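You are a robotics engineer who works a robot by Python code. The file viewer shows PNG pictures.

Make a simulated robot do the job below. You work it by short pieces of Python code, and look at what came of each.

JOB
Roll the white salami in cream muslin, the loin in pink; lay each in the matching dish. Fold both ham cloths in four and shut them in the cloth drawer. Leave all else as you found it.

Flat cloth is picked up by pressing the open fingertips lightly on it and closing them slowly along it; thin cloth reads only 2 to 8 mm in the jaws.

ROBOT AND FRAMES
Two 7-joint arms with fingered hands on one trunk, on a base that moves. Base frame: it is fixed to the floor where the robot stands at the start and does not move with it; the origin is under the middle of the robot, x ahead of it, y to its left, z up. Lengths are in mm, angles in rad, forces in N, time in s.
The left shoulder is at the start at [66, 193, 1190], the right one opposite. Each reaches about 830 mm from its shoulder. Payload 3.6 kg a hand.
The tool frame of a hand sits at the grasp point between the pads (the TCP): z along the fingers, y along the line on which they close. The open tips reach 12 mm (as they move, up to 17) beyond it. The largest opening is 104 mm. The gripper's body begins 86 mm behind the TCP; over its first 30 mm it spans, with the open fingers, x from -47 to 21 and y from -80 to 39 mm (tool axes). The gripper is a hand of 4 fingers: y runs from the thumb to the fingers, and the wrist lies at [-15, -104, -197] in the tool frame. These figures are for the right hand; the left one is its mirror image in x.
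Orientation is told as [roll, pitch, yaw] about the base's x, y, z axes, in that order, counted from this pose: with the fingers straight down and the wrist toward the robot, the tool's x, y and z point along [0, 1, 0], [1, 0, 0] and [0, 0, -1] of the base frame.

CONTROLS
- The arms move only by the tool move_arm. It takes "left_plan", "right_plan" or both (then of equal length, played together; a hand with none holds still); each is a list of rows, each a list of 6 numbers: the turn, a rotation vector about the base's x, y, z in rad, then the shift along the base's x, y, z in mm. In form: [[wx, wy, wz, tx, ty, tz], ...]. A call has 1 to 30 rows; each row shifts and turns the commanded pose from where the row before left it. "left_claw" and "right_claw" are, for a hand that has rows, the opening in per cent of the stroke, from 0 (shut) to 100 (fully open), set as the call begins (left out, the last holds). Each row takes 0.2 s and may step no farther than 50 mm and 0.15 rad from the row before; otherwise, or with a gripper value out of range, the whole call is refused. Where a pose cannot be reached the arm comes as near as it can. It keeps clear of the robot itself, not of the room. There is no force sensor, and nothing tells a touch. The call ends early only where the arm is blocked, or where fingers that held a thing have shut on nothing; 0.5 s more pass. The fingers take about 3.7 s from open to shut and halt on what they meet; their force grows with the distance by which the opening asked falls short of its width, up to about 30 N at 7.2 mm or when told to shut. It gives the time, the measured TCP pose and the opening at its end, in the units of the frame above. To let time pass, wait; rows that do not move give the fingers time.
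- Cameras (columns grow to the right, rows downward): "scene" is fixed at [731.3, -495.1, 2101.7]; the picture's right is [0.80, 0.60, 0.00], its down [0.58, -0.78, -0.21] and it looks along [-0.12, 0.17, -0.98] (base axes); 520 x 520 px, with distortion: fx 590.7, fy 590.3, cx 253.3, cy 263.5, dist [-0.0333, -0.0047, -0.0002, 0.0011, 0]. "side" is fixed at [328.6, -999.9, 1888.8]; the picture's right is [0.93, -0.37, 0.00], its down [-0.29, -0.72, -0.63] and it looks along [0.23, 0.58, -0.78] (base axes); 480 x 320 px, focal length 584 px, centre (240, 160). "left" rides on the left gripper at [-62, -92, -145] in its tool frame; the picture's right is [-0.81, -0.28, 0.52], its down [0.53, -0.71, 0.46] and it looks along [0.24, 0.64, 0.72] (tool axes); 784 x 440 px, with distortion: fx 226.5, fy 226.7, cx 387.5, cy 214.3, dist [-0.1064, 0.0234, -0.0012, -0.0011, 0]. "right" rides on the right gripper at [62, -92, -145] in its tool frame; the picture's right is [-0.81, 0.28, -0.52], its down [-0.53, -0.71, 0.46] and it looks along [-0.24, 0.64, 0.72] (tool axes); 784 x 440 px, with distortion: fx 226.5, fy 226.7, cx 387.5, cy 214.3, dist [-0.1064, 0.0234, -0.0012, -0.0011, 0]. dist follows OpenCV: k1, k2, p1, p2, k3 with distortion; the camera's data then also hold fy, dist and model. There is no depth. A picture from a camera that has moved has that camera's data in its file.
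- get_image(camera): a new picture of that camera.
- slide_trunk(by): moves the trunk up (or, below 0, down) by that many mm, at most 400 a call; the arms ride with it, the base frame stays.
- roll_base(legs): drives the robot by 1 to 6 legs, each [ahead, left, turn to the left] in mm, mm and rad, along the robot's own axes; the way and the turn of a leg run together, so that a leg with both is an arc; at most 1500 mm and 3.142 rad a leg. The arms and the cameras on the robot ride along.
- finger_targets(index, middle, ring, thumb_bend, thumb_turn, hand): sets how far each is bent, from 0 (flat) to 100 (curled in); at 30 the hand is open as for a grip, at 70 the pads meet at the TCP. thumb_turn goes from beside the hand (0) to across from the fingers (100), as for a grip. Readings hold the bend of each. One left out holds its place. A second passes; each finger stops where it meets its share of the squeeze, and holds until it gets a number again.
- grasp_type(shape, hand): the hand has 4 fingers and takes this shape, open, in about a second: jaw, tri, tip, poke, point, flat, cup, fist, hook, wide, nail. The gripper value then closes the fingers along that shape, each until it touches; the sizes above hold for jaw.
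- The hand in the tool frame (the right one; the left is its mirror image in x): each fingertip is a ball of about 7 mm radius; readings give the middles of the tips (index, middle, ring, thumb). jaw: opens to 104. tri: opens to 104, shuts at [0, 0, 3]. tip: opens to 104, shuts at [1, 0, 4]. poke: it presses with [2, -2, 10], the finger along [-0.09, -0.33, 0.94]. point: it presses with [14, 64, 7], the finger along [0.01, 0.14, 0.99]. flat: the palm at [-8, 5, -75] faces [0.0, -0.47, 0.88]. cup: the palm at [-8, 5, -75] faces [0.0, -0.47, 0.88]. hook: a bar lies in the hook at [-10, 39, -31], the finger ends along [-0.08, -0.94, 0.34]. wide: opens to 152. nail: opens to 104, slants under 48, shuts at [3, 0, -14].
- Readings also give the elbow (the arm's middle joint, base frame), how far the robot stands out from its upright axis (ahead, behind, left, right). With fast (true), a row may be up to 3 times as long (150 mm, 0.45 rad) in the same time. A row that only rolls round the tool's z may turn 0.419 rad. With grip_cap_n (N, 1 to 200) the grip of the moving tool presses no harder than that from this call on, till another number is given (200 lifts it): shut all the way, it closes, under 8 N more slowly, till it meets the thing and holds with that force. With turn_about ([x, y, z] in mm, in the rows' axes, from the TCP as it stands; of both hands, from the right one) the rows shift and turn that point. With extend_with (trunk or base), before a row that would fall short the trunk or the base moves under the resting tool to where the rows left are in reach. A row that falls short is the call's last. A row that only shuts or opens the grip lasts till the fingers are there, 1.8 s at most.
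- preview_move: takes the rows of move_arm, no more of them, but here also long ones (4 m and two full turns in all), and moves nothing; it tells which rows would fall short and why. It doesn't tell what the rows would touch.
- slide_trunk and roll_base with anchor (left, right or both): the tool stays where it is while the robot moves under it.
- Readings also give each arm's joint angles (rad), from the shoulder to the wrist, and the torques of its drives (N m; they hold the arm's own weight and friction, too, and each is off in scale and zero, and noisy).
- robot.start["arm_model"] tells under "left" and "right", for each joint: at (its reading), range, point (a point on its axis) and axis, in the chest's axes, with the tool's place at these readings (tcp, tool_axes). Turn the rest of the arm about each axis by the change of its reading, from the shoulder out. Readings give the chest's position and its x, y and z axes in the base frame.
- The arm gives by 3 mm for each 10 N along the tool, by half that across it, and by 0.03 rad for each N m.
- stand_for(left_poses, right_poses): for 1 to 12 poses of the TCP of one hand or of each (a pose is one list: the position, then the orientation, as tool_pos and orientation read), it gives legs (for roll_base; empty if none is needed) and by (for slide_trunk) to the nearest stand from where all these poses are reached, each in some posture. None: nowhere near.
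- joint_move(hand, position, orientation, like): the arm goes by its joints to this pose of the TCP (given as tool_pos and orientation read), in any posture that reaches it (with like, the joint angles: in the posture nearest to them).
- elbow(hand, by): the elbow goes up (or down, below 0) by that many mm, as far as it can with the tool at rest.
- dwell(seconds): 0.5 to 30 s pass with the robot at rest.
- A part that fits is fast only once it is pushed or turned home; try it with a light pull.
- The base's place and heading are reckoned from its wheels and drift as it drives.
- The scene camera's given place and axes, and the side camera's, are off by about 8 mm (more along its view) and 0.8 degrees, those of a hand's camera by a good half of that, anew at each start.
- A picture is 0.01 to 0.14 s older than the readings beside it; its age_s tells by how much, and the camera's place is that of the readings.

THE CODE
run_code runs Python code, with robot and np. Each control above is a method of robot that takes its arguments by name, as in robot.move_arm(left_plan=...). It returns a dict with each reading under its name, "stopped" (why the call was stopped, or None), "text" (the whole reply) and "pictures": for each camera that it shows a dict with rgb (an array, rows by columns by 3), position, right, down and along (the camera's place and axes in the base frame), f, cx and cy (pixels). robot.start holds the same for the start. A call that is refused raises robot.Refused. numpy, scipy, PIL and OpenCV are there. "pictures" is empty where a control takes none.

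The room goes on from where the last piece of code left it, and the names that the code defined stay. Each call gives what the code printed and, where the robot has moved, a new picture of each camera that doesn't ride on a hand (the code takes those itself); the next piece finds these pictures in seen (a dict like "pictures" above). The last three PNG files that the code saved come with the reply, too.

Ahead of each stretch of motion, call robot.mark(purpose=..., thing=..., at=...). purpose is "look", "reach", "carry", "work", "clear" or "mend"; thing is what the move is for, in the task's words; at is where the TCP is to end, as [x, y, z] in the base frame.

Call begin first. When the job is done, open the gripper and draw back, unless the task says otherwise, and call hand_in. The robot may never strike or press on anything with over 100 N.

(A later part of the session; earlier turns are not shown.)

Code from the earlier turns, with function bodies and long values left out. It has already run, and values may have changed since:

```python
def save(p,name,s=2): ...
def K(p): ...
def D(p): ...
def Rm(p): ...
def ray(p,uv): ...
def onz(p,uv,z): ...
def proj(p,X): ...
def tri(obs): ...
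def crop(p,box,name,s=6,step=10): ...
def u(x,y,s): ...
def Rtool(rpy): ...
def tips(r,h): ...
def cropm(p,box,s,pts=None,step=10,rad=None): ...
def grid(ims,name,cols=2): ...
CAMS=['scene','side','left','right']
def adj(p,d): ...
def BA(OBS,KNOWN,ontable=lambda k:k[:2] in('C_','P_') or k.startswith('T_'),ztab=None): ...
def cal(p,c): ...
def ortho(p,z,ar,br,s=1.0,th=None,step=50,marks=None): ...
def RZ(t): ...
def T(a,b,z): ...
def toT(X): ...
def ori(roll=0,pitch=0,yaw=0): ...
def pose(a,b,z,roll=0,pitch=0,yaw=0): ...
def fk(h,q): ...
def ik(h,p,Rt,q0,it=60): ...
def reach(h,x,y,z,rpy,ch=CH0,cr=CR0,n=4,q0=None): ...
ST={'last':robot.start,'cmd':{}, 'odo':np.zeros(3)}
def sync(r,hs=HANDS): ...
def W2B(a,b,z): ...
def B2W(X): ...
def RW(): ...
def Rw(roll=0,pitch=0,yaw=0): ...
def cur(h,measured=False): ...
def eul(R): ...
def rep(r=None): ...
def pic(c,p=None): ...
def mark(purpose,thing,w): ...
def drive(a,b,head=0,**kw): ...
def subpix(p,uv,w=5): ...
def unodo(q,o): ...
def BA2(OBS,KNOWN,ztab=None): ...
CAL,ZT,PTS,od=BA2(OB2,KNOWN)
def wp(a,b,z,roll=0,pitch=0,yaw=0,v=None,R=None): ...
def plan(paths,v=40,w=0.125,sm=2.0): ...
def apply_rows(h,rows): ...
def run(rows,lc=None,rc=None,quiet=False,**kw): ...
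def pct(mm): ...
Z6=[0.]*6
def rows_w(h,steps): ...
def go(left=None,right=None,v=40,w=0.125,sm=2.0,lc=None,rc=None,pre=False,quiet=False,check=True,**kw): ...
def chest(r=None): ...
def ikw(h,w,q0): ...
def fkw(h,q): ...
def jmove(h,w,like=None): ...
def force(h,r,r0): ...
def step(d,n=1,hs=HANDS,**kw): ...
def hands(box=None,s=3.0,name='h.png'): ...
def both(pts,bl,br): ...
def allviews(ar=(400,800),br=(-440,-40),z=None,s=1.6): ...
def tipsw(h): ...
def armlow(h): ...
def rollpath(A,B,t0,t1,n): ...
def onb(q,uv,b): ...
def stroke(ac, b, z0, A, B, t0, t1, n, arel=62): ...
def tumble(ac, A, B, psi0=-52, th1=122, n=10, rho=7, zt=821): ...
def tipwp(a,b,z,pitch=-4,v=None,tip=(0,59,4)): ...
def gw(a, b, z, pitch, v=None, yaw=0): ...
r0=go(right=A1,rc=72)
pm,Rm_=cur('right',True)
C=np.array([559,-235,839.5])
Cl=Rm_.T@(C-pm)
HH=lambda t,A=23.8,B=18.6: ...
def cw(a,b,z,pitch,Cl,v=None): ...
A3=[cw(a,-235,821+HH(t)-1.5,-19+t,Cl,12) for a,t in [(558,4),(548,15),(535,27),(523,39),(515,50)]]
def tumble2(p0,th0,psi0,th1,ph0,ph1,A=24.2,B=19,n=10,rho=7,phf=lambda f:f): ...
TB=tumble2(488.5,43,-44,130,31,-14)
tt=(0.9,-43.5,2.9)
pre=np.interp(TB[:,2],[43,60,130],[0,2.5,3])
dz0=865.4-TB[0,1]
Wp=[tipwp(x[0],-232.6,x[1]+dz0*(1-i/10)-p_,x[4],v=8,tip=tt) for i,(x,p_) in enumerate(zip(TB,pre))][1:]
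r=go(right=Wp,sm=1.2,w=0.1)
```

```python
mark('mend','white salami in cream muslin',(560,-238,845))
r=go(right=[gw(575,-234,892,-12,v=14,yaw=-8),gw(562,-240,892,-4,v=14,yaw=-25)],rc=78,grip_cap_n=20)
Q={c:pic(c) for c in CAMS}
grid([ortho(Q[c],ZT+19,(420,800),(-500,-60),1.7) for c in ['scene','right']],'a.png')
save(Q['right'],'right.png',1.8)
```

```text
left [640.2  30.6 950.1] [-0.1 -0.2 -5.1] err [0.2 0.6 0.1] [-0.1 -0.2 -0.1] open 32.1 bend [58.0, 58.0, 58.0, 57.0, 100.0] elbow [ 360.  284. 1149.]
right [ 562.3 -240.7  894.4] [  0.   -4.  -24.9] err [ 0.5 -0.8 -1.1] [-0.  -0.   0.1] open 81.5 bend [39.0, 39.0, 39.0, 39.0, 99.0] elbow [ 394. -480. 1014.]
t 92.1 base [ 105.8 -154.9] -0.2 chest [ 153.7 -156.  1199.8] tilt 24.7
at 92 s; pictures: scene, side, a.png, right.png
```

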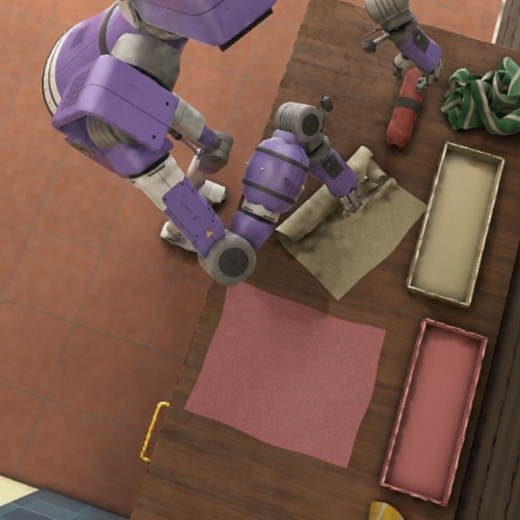

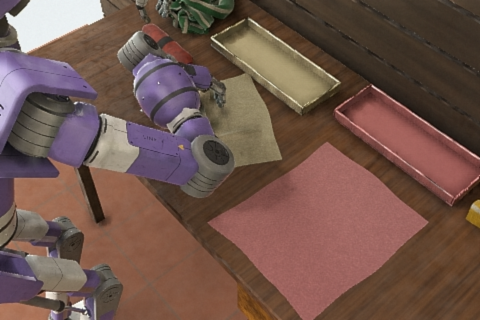

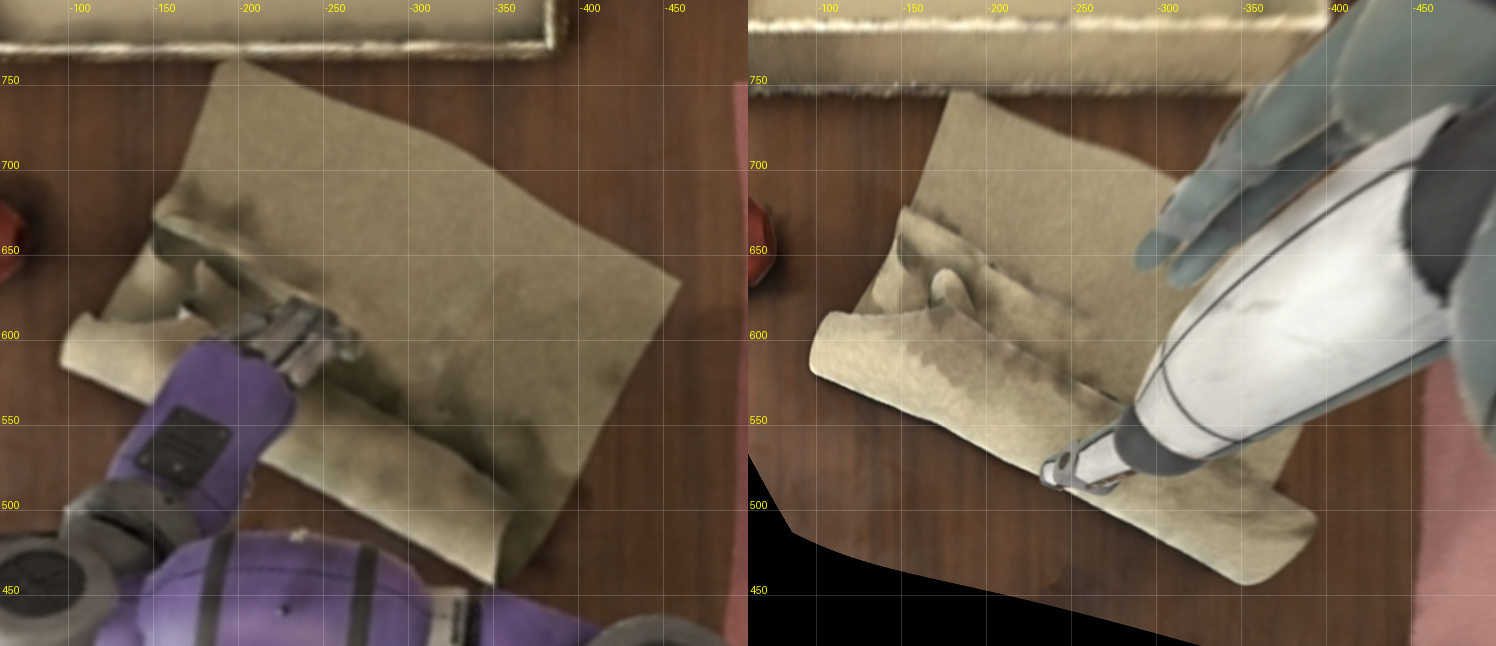

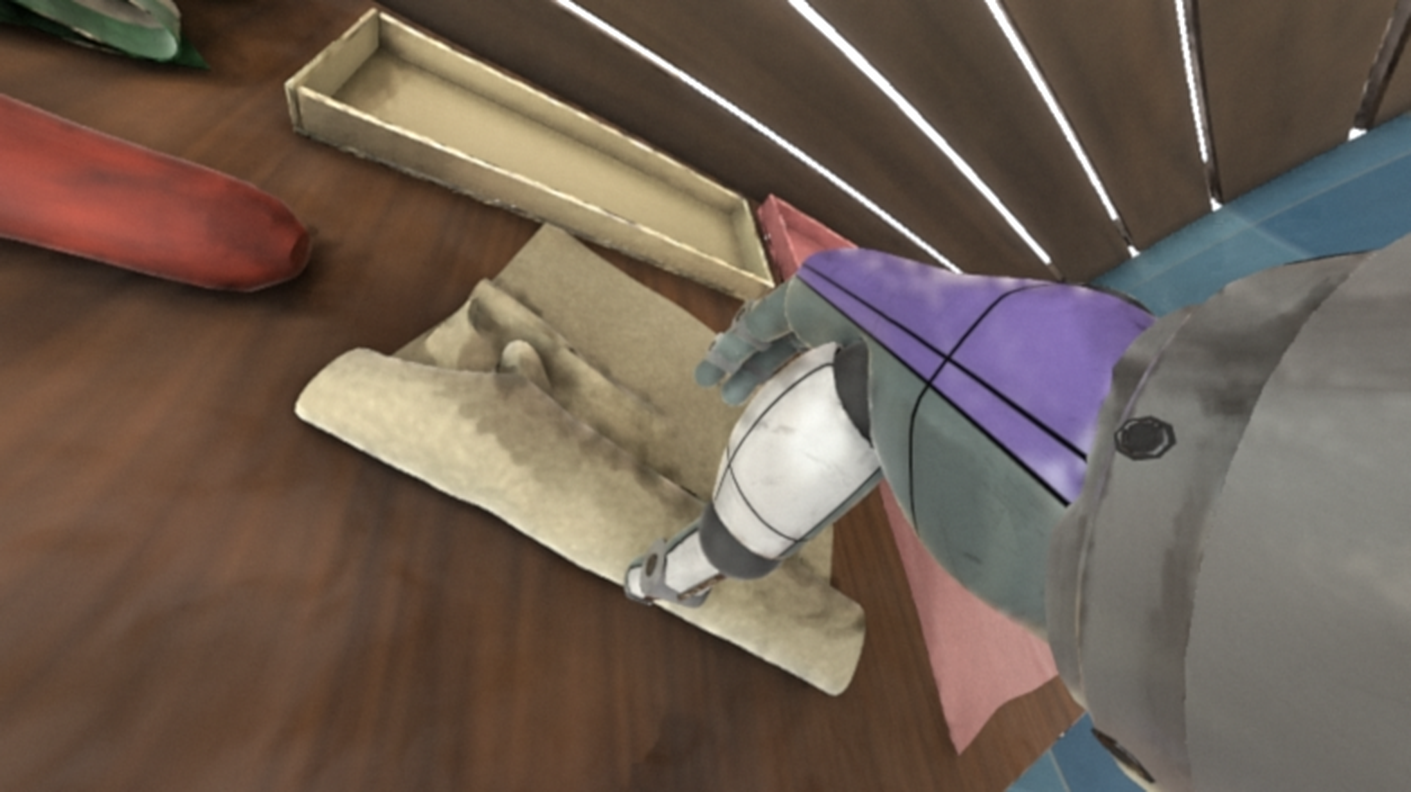

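```python
r0=go(right=[gw(546,-230,880,0,v=18,yaw=-26.7),gw(546,-230,838,0,v=14,yaw=-26.7)],quiet=True)
r=run({'right':[Z6]*6},rc=0,grip_cap_n=20,quiet=True);print(tipsw('right'),force('right',r,r0))
r=go(right=[gw(544,-230,843,0,v=8,yaw=-24),gw(535,-232,843,0,v=10,yaw=2),gw(515,-234,842,0,v=10,yaw=2),gw(513,-234,838,0,v=6,yaw=1)],w=0.08)
Q={c:pic(c) for c in CAMS}
grid([ortho(Q[c],ZT+5,(420,800),(-500,-60),1.7) for c in ['scene','right']],'a.png')
save(Q['right'],'right.png',1.8)
```

```text
[[ 566.  -234.6  838.5]
 [ 557.  -247.6  838.7]
 [ 547.3 -262.1  841.7]
 [ 506.8 -207.4  839.9]] [-0.7 -1.   3.5]
left [640.4  30.6 950.3] [-0.1 -0.2 -5.1] err [0.4 0.6 0.3] [-0.1 -0.2 -0.1] open 32.1 bend [58.0, 58.0, 58.0, 57.0, 100.0] elbow [ 360.  284. 1149.]
right [ 513.6 -234.4  843.1] [-0.2 -0.2  1.2] err [ 0.6 -0.4  1.6] [-0.2 -0.2  0.2] open 44.0 bend [61.0, 62.0, 64.0, 47.0, 98.0] elbow [ 362. -536. 1027.]
t 101.2 base [ 105.9 -154.9] -0.2 chest [ 153.9 -156.  1199.5] tilt 24.8
at 101 s; pictures: scene, side, a.png, right.png
```

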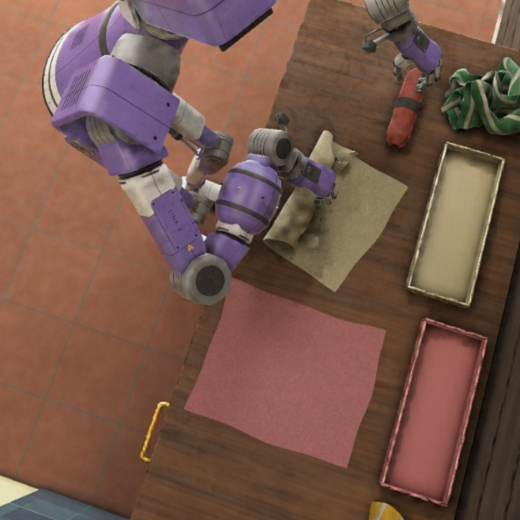

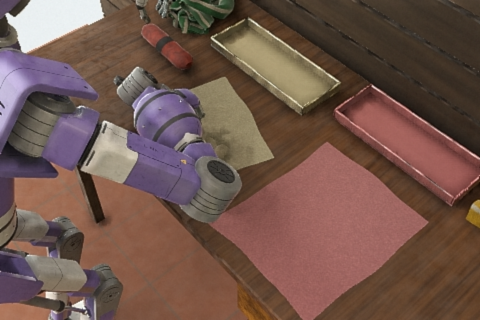

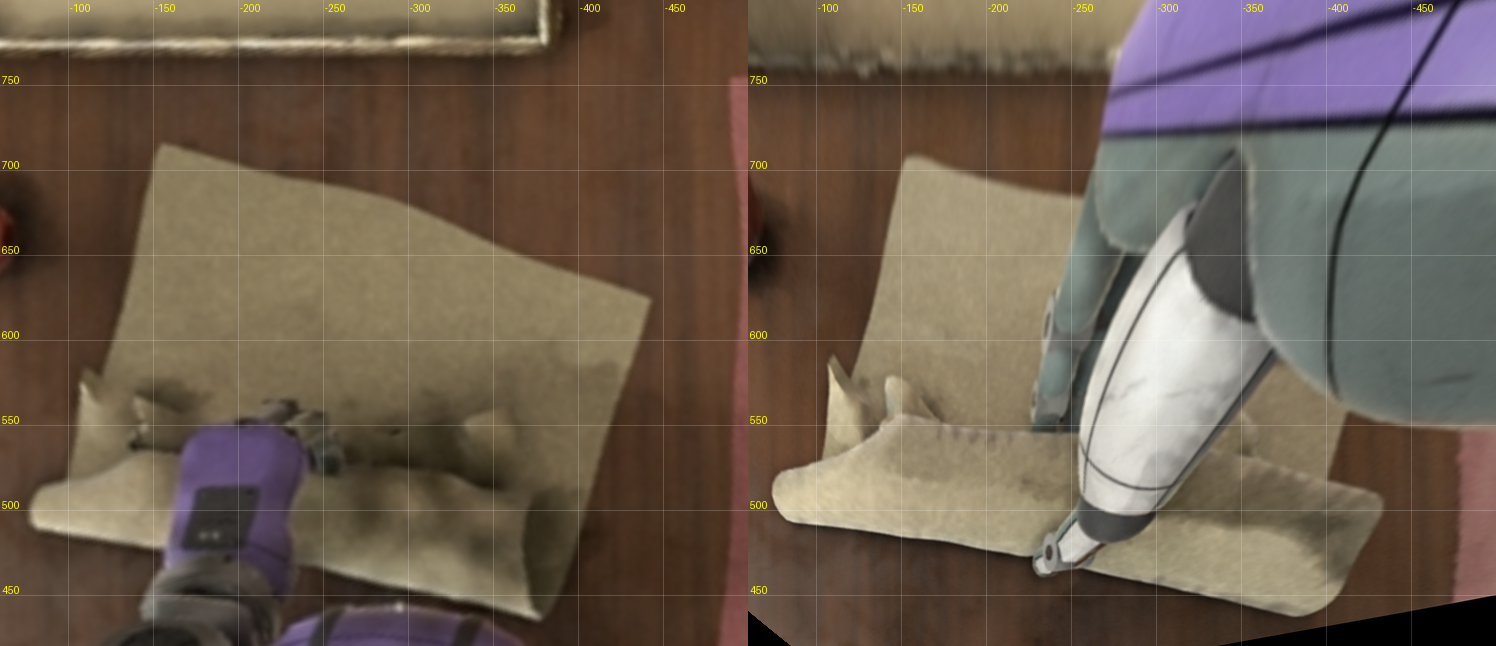

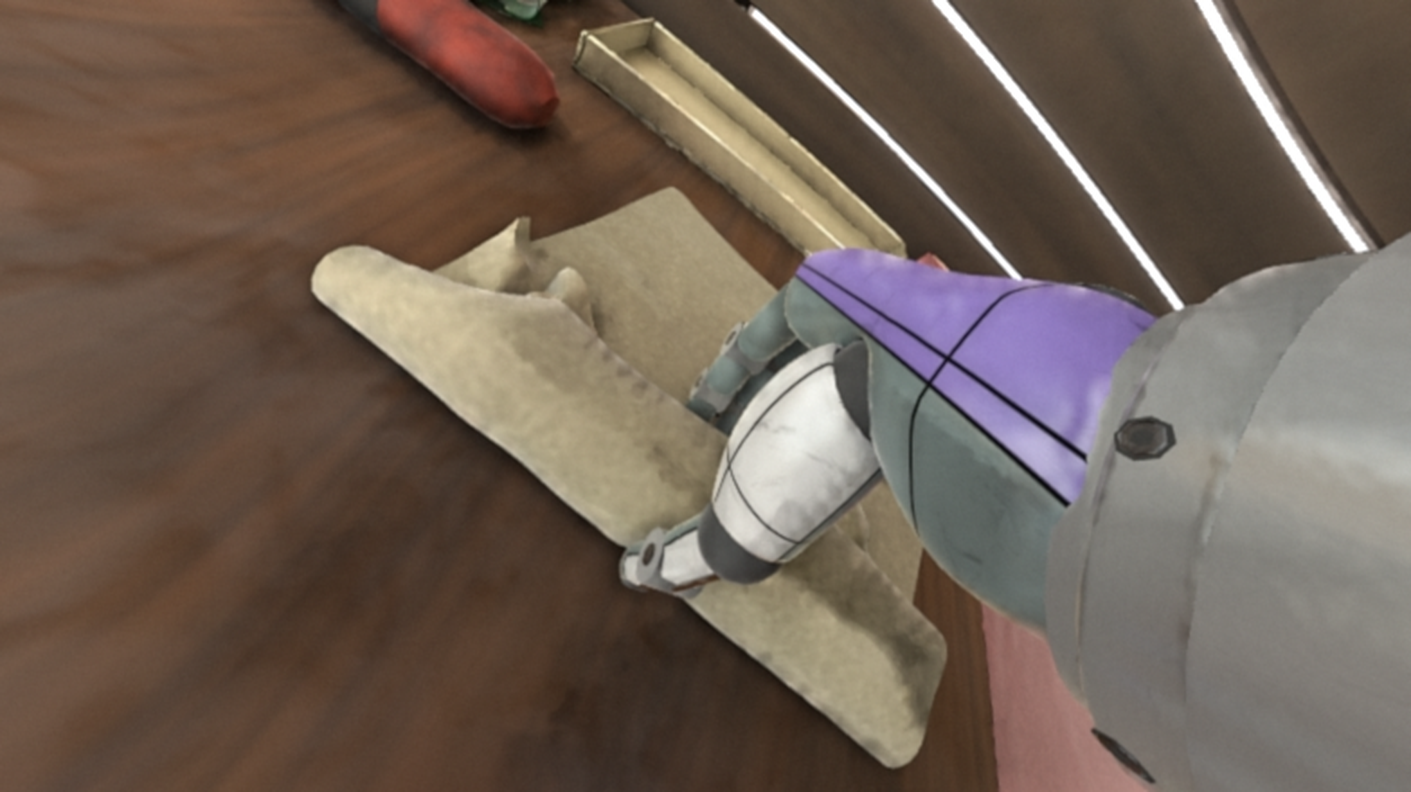

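```python
mark('mend','white salami in cream muslin',(700,-236,1040))
r=go(right=[gw(522,-234,865,0,v=12,yaw=1),gw(620,-236,960,-3,v=25,yaw=1),gw(700,-236,1042,-6,v=25,yaw=1)]);print(tipsw('right'))
Q={c:pic(c) for c in CAMS}
save(Q['right'],'right.png',1.8);save(Q['left'],'left.png',1.8)
grid([cropm(Q['scene'],(300,60,520,300),3.5,step=20),cropm(Q['side'],(100,0,340,200),3.5,step=20)],'a.png')
```

```text
left [640.5  30.5 950.2] [-0.1 -0.2 -5.1] err [0.5 0.5 0.2] [-0.1 -0.2 -0.1] open 32.1 bend [58.0, 58.0, 58.0, 57.0, 100.0] elbow [ 360.  284. 1149.]
right [ 700.4 -236.2 1045.6] [ 0.  -5.9  1.2] err [ 0.8 -0.1  0.1] [-0.   0.1  0.2] open 43.7 bend [61.0, 62.0, 64.0, 47.0, 98.0] elbow [ 444. -491. 1131.]
t 104.7 base [ 105.8 -154.9] -0.2 chest [ 154.1 -156.  1199.5] tilt 24.8
[[ 719.9 -230.5 1043.3]
 [ 718.1 -246.3 1043.3]
 [ 715.9 -263.6 1046. ]
 [ 655.1 -234.5 1038.1]]
at 106 s; pictures: scene, side, right.png, left.png, a.png
```

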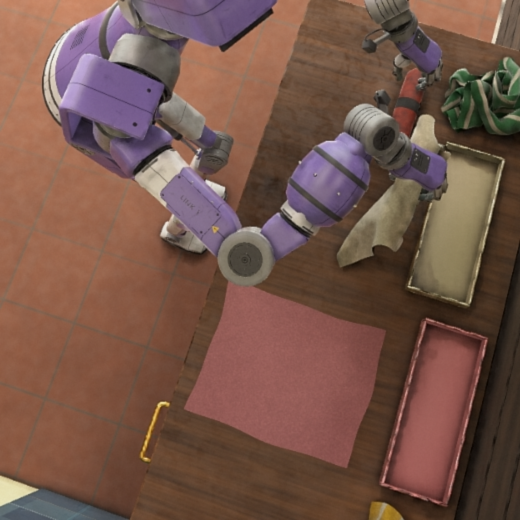

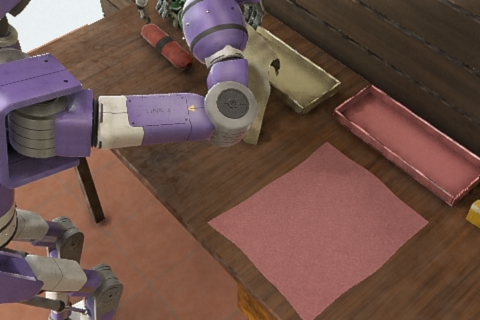

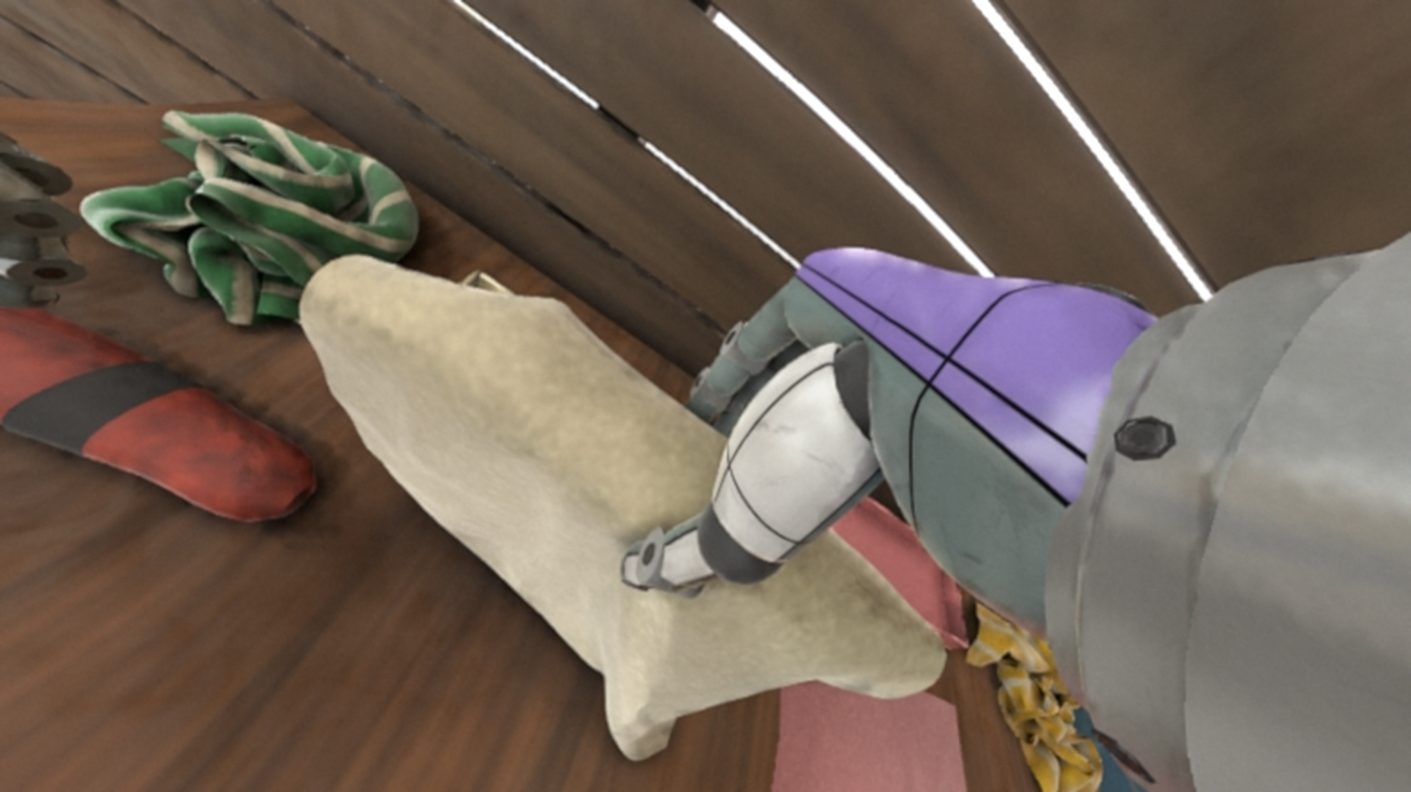

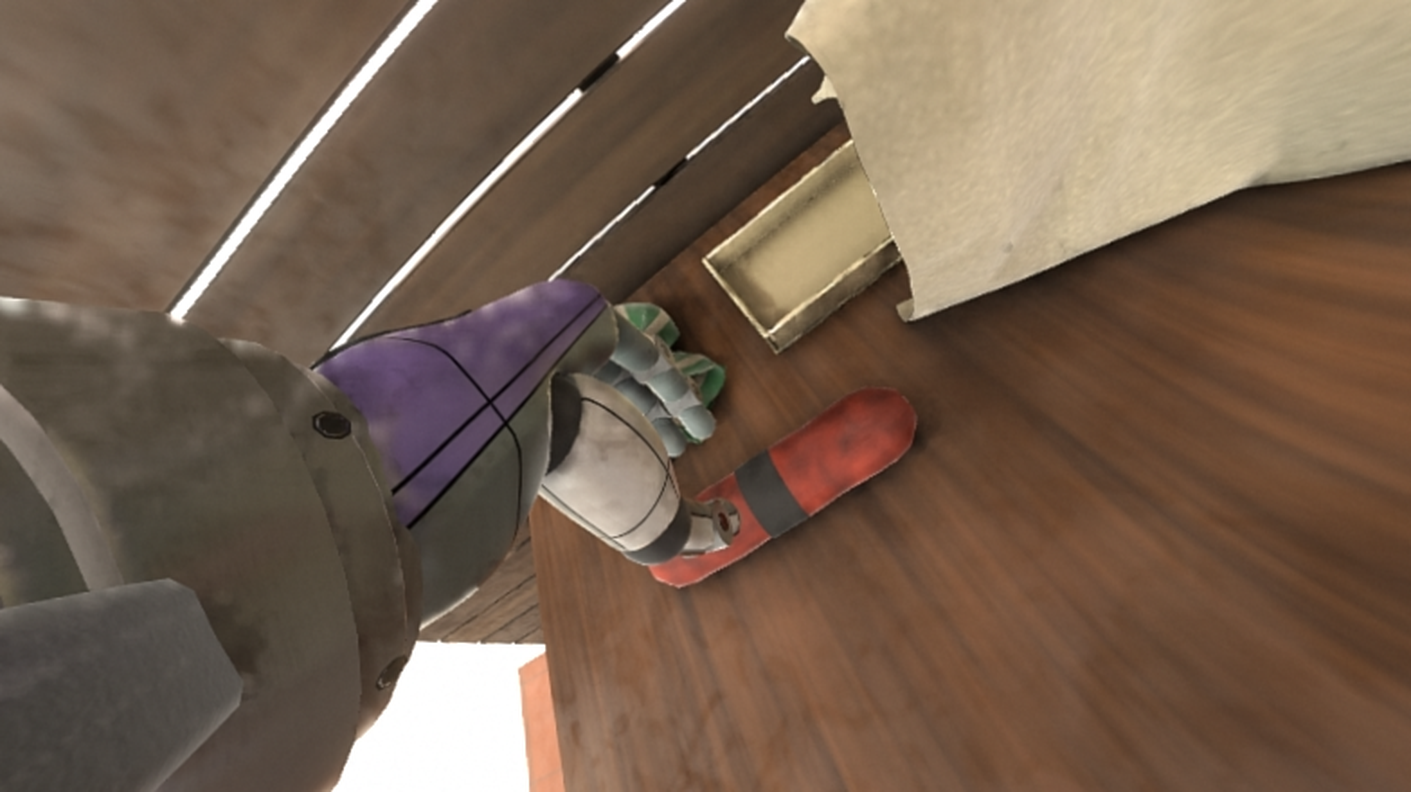

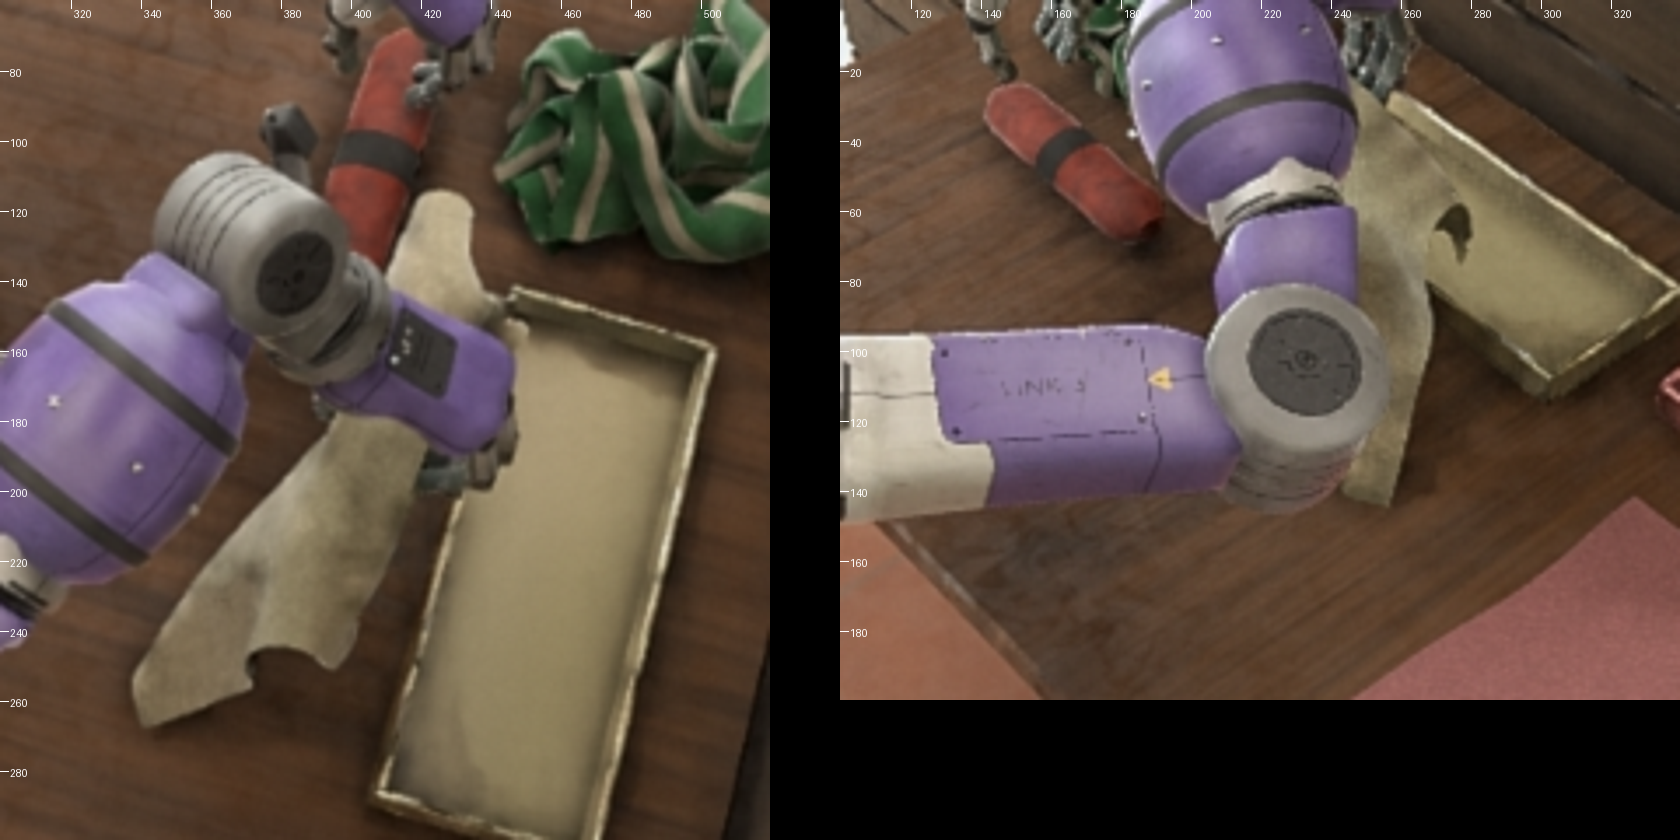

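```python
X,e=tri([(Q['scene'],(340,267)),(Q['side'],(257,144))]);print(toT(X),e)
print(toT(onz(Q['left'],u(912,320,1.8),ZT)),toT(onz(Q['left'],u(897,312,1.8),ZT)),toT(onz(Q['left'],u(1245,187,1.8),ZT)),toT(onz(Q['left'],u(1410,160,1.8),ZT)))
grid([ortho(Q['scene'],1041,(560,800),(-450,-40),2),ortho(Q['right'],1041,(560,800),(-450,-40),2),ortho(Q['scene'],ZT,(560,800),(-450,-40),2),ortho(Q['right'],ZT,(560,800),(-450,-40),2)],'a.png')
```

```text
[ 620.9 -385.   822.8] [1.0, 1.0]
[ 716.1 -123.4  821.3] [ 730.  -120.9  821.3] [ 650.9 -312.   821.3] [ 620.4 -334.9  821.3]
at 106 s; pictures: a.png
```

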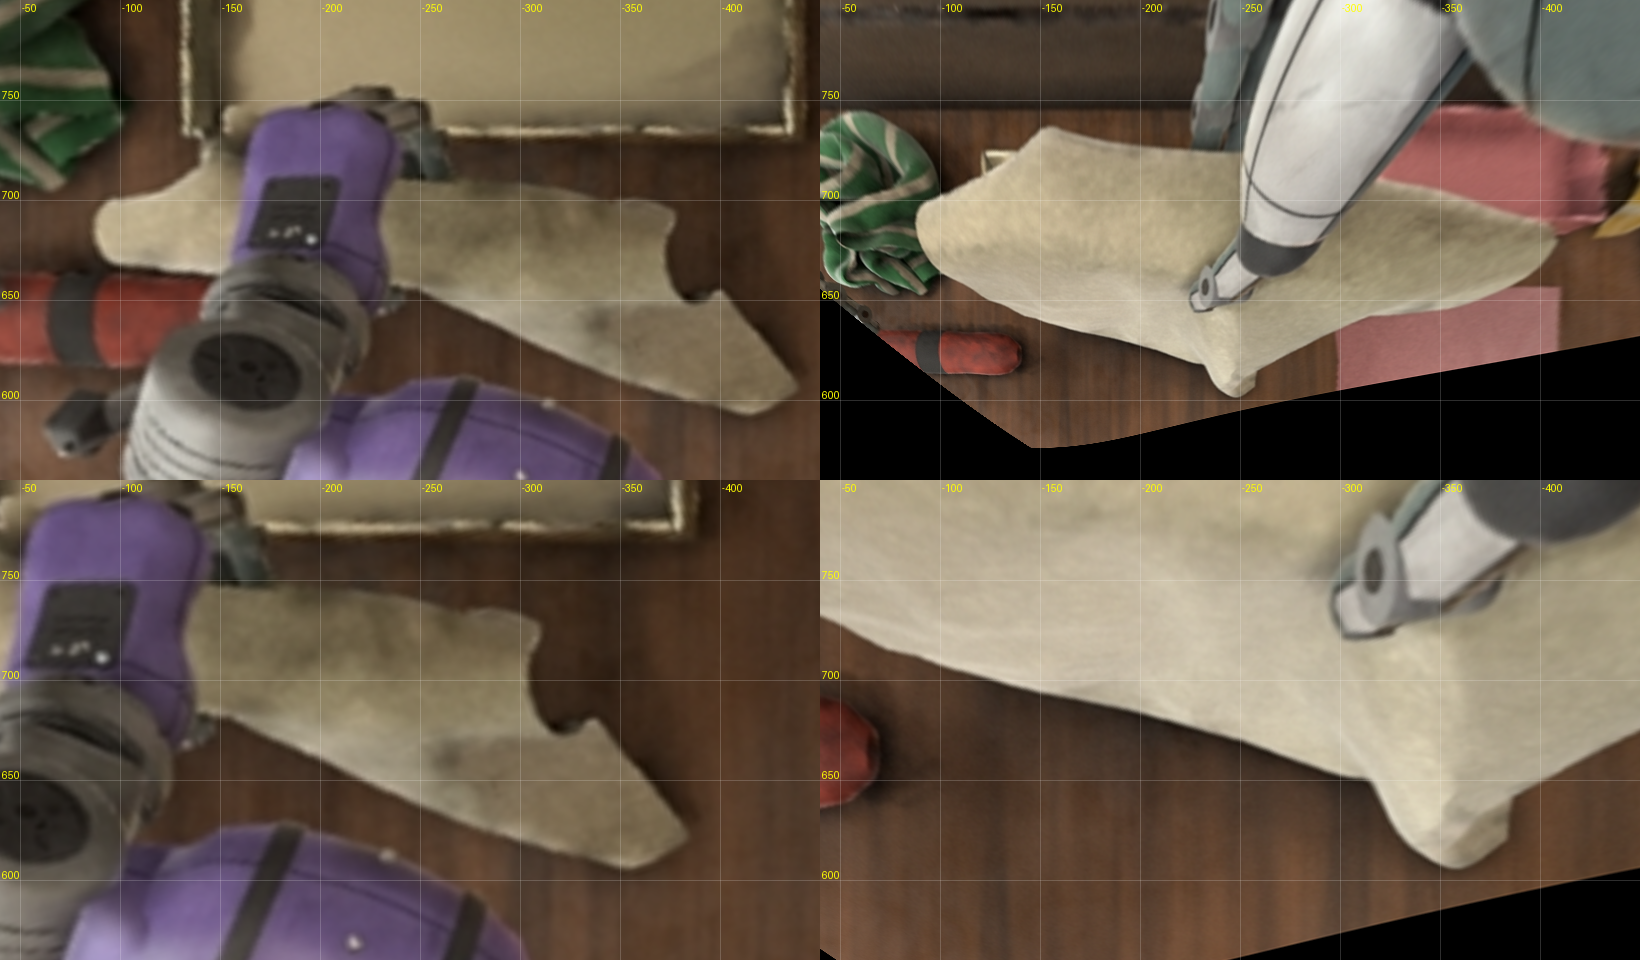

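```python
mark('mend','white salami in cream muslin',(520,-236,842))
r=go(right=[gw(738,-236,1078,-6,v=14,yaw=7)],quiet=True)
Q={c:pic(c) for c in CAMS}
print(toT(onz(Q['scene'],(340,267),ZT)))
grid([cropm(Q['scene'],(300,60,520,300),3.5,step=20),cropm(Q['left'],(400,0,784,300),2.2,step=50)],'a.png')
```

```text
[ 620.5 -383.7  821.3]
at 108 s; pictures: scene, side, a.png
```

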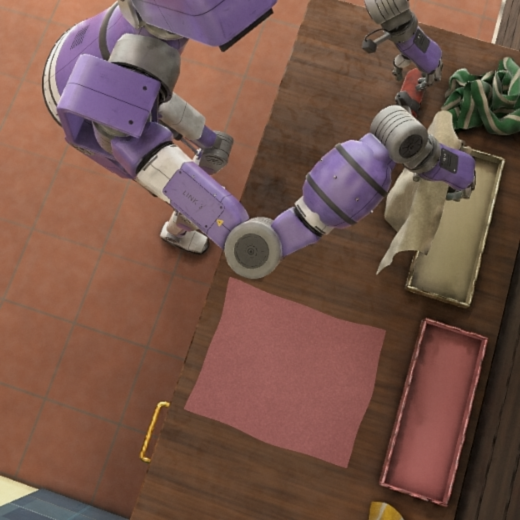

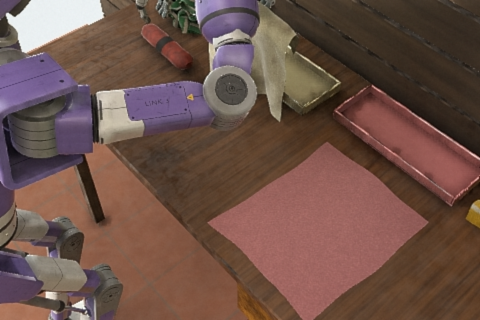

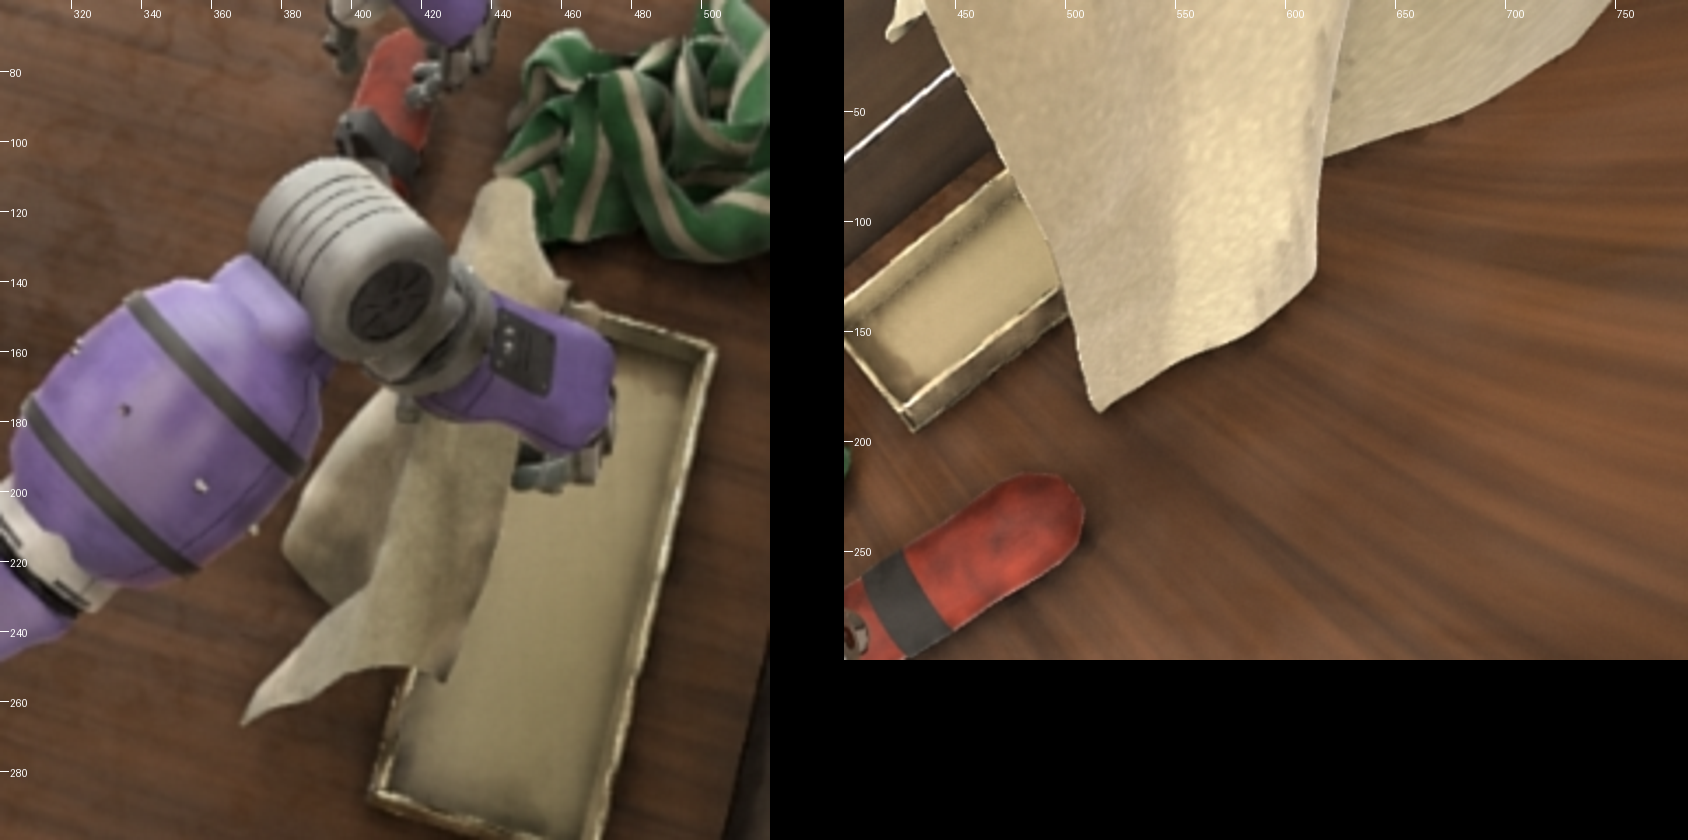

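```python
r=go(right=[gw(722,-236,1052,-6,v=16,yaw=7),gw(610,-236,935,-3,v=24,yaw=7),gw(540,-236,862,0,v=22,yaw=7),gw(518,-236,848,0,v=14,yaw=7),gw(514,-236,839,0,v=8,yaw=7)])
Q={c:pic(c) for c in CAMS}
grid([ortho(Q[c],ZT+5,(420,800),(-500,-60),1.7) for c in ['scene','right']],'a.png')
save(Q['right'],'right.png',1.8)
```

```text
left [640.4  30.6 950.2] [-0.1 -0.2 -5.1] err [0.4 0.6 0.2] [-0.1 -0.2 -0.1] open 32.1 bend [58.0, 58.0, 58.0, 57.0, 100.0] elbow [ 360.  284. 1149.]
right [ 514.4 -236.8  843.4] [ 0.  -0.1  6.9] err [ 0.4 -0.8  0.9] [ 0.  -0.1 -0.1] open 43.7 bend [61.0, 62.0, 64.0, 47.0, 98.0] elbow [ 352. -547. 1030.]
t 114.6 base [ 105.9 -154.9] -0.2 chest [ 153.8 -156.  1199.9] tilt 24.7
at 115 s; pictures: scene, side, a.png, right.png
```

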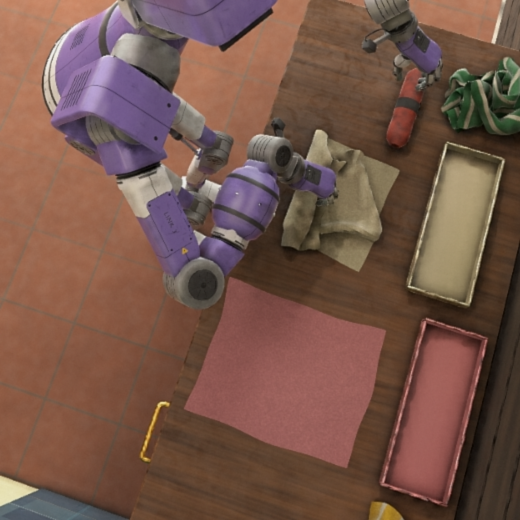

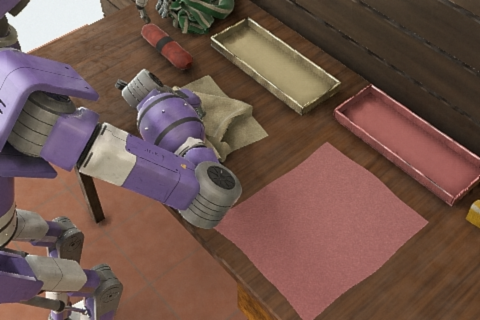

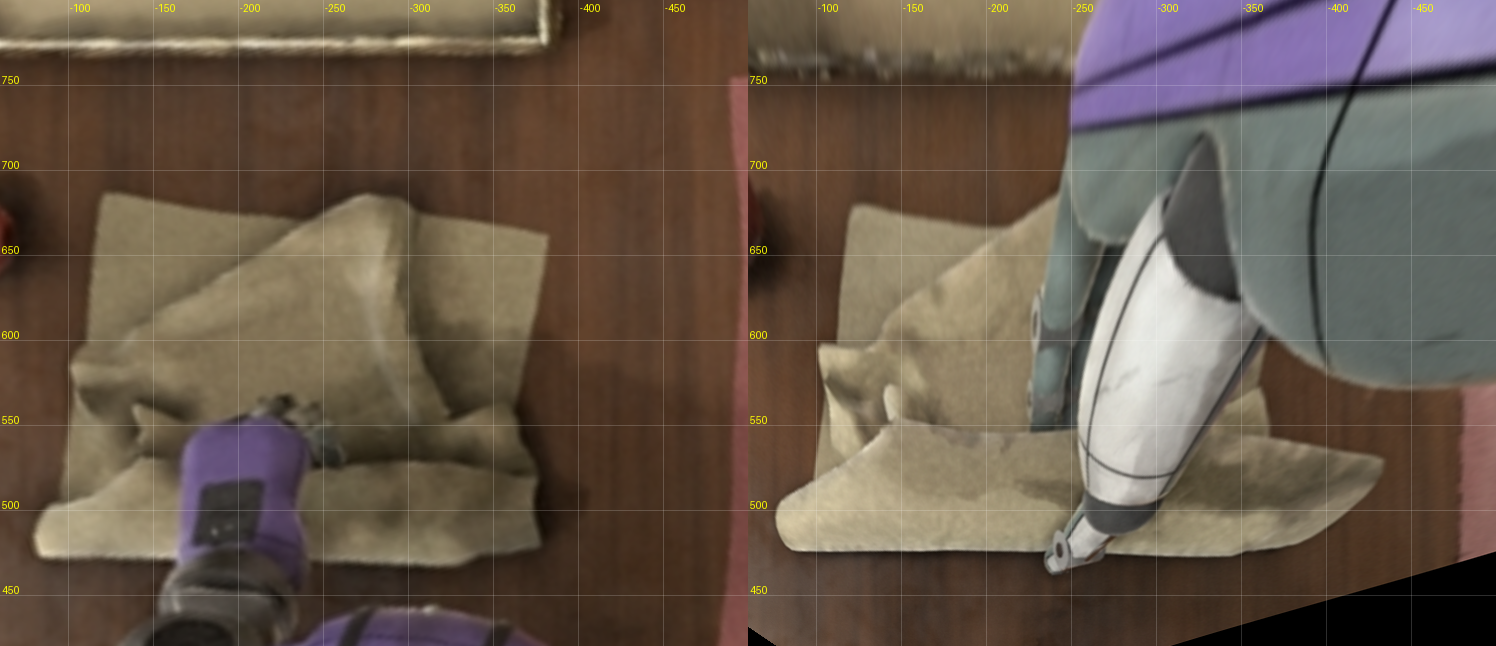

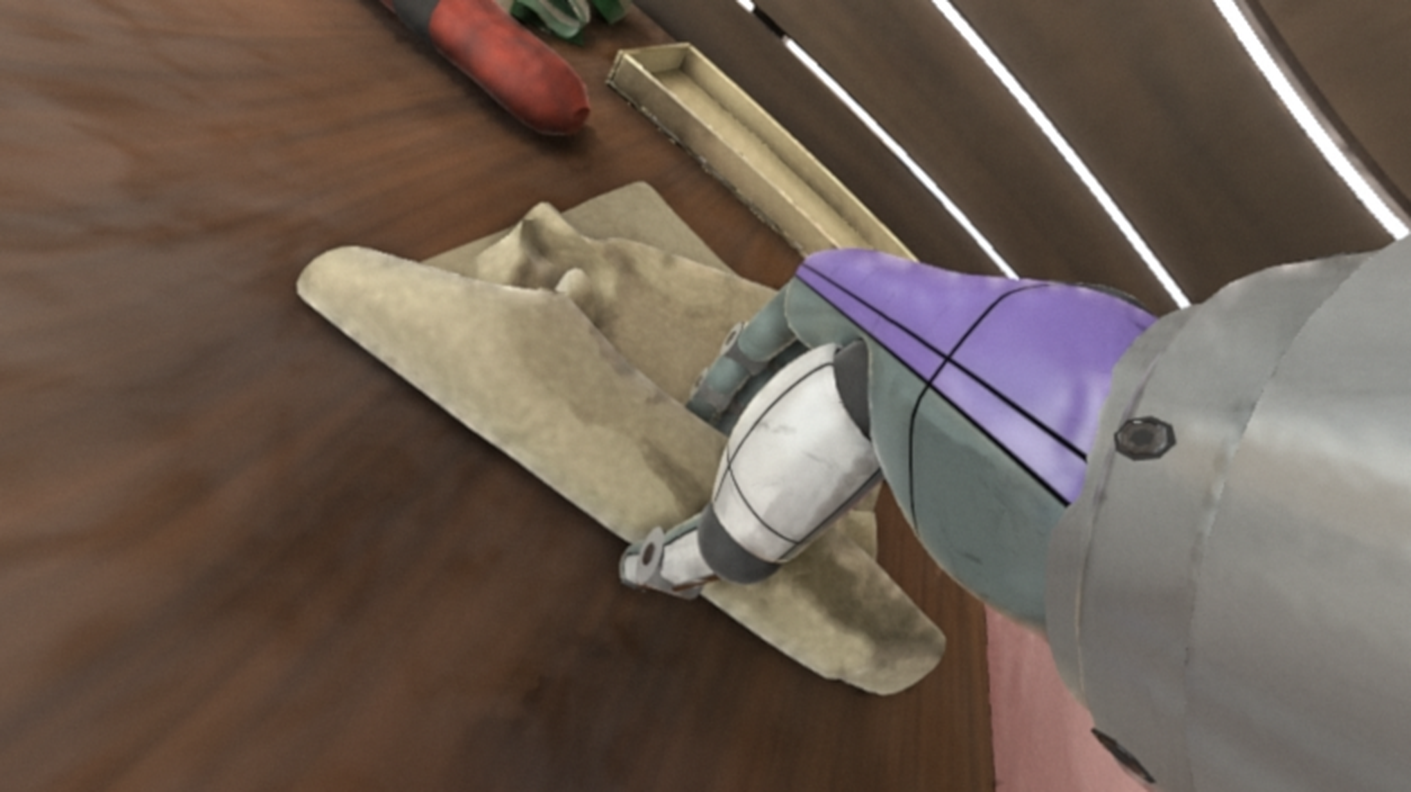

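```python
ST['cmd']['right']=(ST['cmd']['right'][0],ST['cmd']['right'][1])
r=run({'right':rows_w('right',[(0,0,0),(-2,0,0),(-3,0,0),(-3,0,0)])},rc=72,quiet=True)
mark('reach','cream muslin',(643,-342,830))
Lp=[wp(642,10,945,0,0,-20),wp(654,-158,900,0,0,-97),wp(654,-158,860,0,0,-97,v=20)]
Rp=[wp(507,-236,893,0,0,7,v=25),wp(643,-342,900,0,0,84),wp(643,-342,860,0,0,84,v=20)]
rows=plan({'left':Lp,'right':Rp});N=len(rows['left'])
go(left=Lp,right=Rp,pre=True)
run({h:rows[h][:3] for h in rows},quiet=True)
r0=run({h:rows[h][3:] for h in rows},lc=34,rc=34)
Q={c:pic(c) for c in CAMS}
grid([ortho(Q[c],ZT+1,(560,760),(-420,-80),2.2,step=20,marks=np.vstack([tipsw('left'),tipsw('right')])) for c in ['left','right']],'a.png')
```

```text
17 rows: every row is in reach
left [ 654.3 -157.3  860.8] [ -0.2  -0.2 -97.1] err [0.3 0.7 0.8] [-0.1  0.2 -0.1] open 35.4 bend [57.0, 56.0, 57.0, 56.0, 100.0] elbow [ 459.  124. 1095.]
right [ 643.3 -342.2  859. ] [ 0.   0.  84.1] err [ 0.3 -0.2 -1. ] [0.  0.  0.1] open 34.8 bend [57.0, 57.0, 56.0, 57.0, 100.0] elbow [ 383. -559. 1092.]
t 120.8 base [ 105.8 -154.9] -0.2 chest [ 154.3 -156.1 1198.2] tilt 24.9
at 121 s; pictures: scene, side, a.png
```

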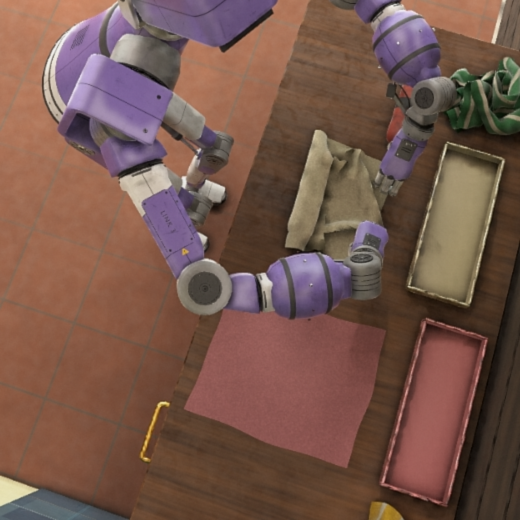

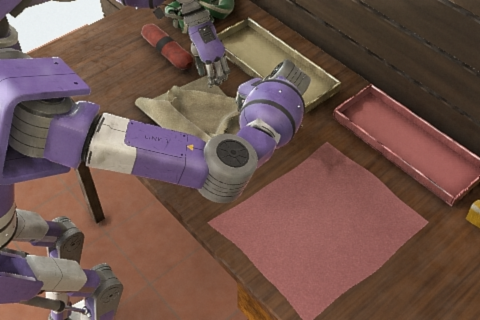

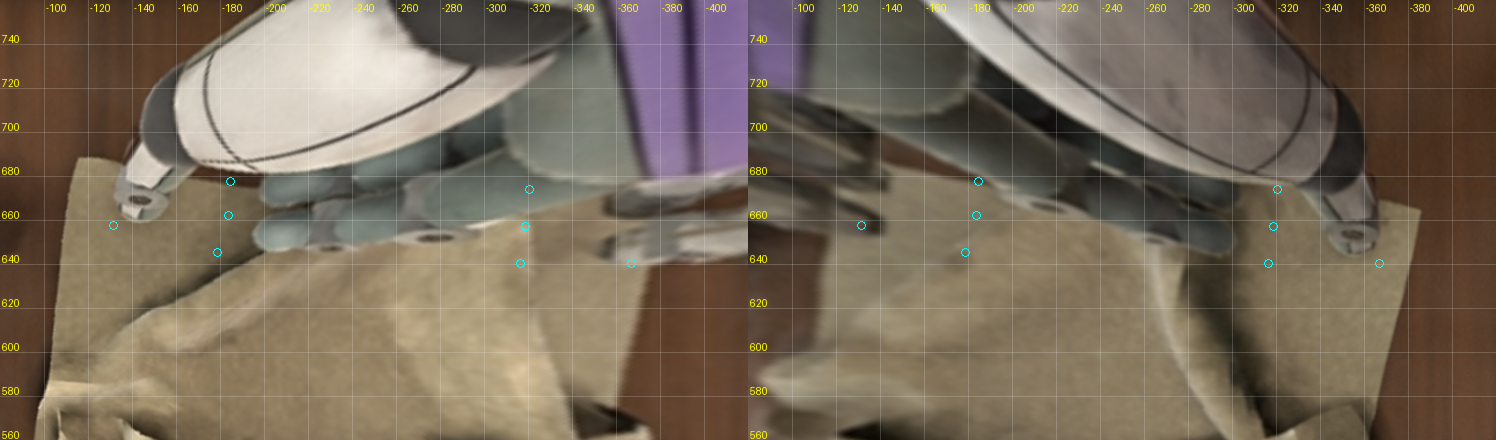

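```python
r=go(left=[wp(658,-154,838,0,0,-97,v=12),wp(658,-154,829.5,0,0,-97,v=5)],right=[wp(646,-342,838,0,0,84,v=12),wp(646,-342,829.5,0,0,84,v=5)],sm=1.2)
r=run({'left':[Z6]*8,'right':[Z6]*8},lc=0,rc=0,grip_cap_n=200,quiet=True)
mark('work','cream muslin',(430,-333,840))
r=go(left=[wp(658,-152,850,0,0,-95,v=12),wp(645,-147,880,0,0,-90,v=18)],right=[wp(648,-341,850,0,0,86,v=12),wp(645,-336,880,0,0,90,v=18)])
Q=allviews()
```

```text
left [ 657.9 -152.7  832. ] [  0.   -0.3 -97.1] err [-0.1  1.3  2.5] [-0.3  0.  -0.1] open 35.4 bend [57.0, 57.0, 57.0, 56.0, 100.0] elbow [ 455.  117. 1080.]
right [ 646.8 -342.1  831.7] [-0.2  0.1 84. ] err [ 0.8 -0.1  2.2] [-0.1 -0.2  0. ] open 35.4 bend [57.0, 57.0, 56.0, 57.0, 100.0] elbow [ 385. -550. 1079.]
t 122.0 base [ 105.8 -154.9] -0.2 chest [ 153.4 -155.9 1198.4] tilt 24.8
left [ 644.6 -145.5  880.4] [ -0.2   0.  -90.1] err [-0.4  1.5  0.4] [ 0.   0.2 -0.1] open 0.0 bend [70.0, 71.0, 72.0, 71.0, 100.0] elbow [ 449.  156. 1106.]
right [ 645.8 -336.2  879.5] [-0.1  0.1 90.2] err [ 0.8 -0.2 -0.5] [-0.1 -0.1  0.2] open 0.0 bend [68.0, 72.0, 71.0, 70.0, 100.0] elbow [ 394. -550. 1100.]
t 127.5 base [ 105.8 -154.9] -0.2 chest [ 153.9 -155.9 1199.4] tilt 24.8
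at 128 s; pictures: scene, side, a.png, h.png
```

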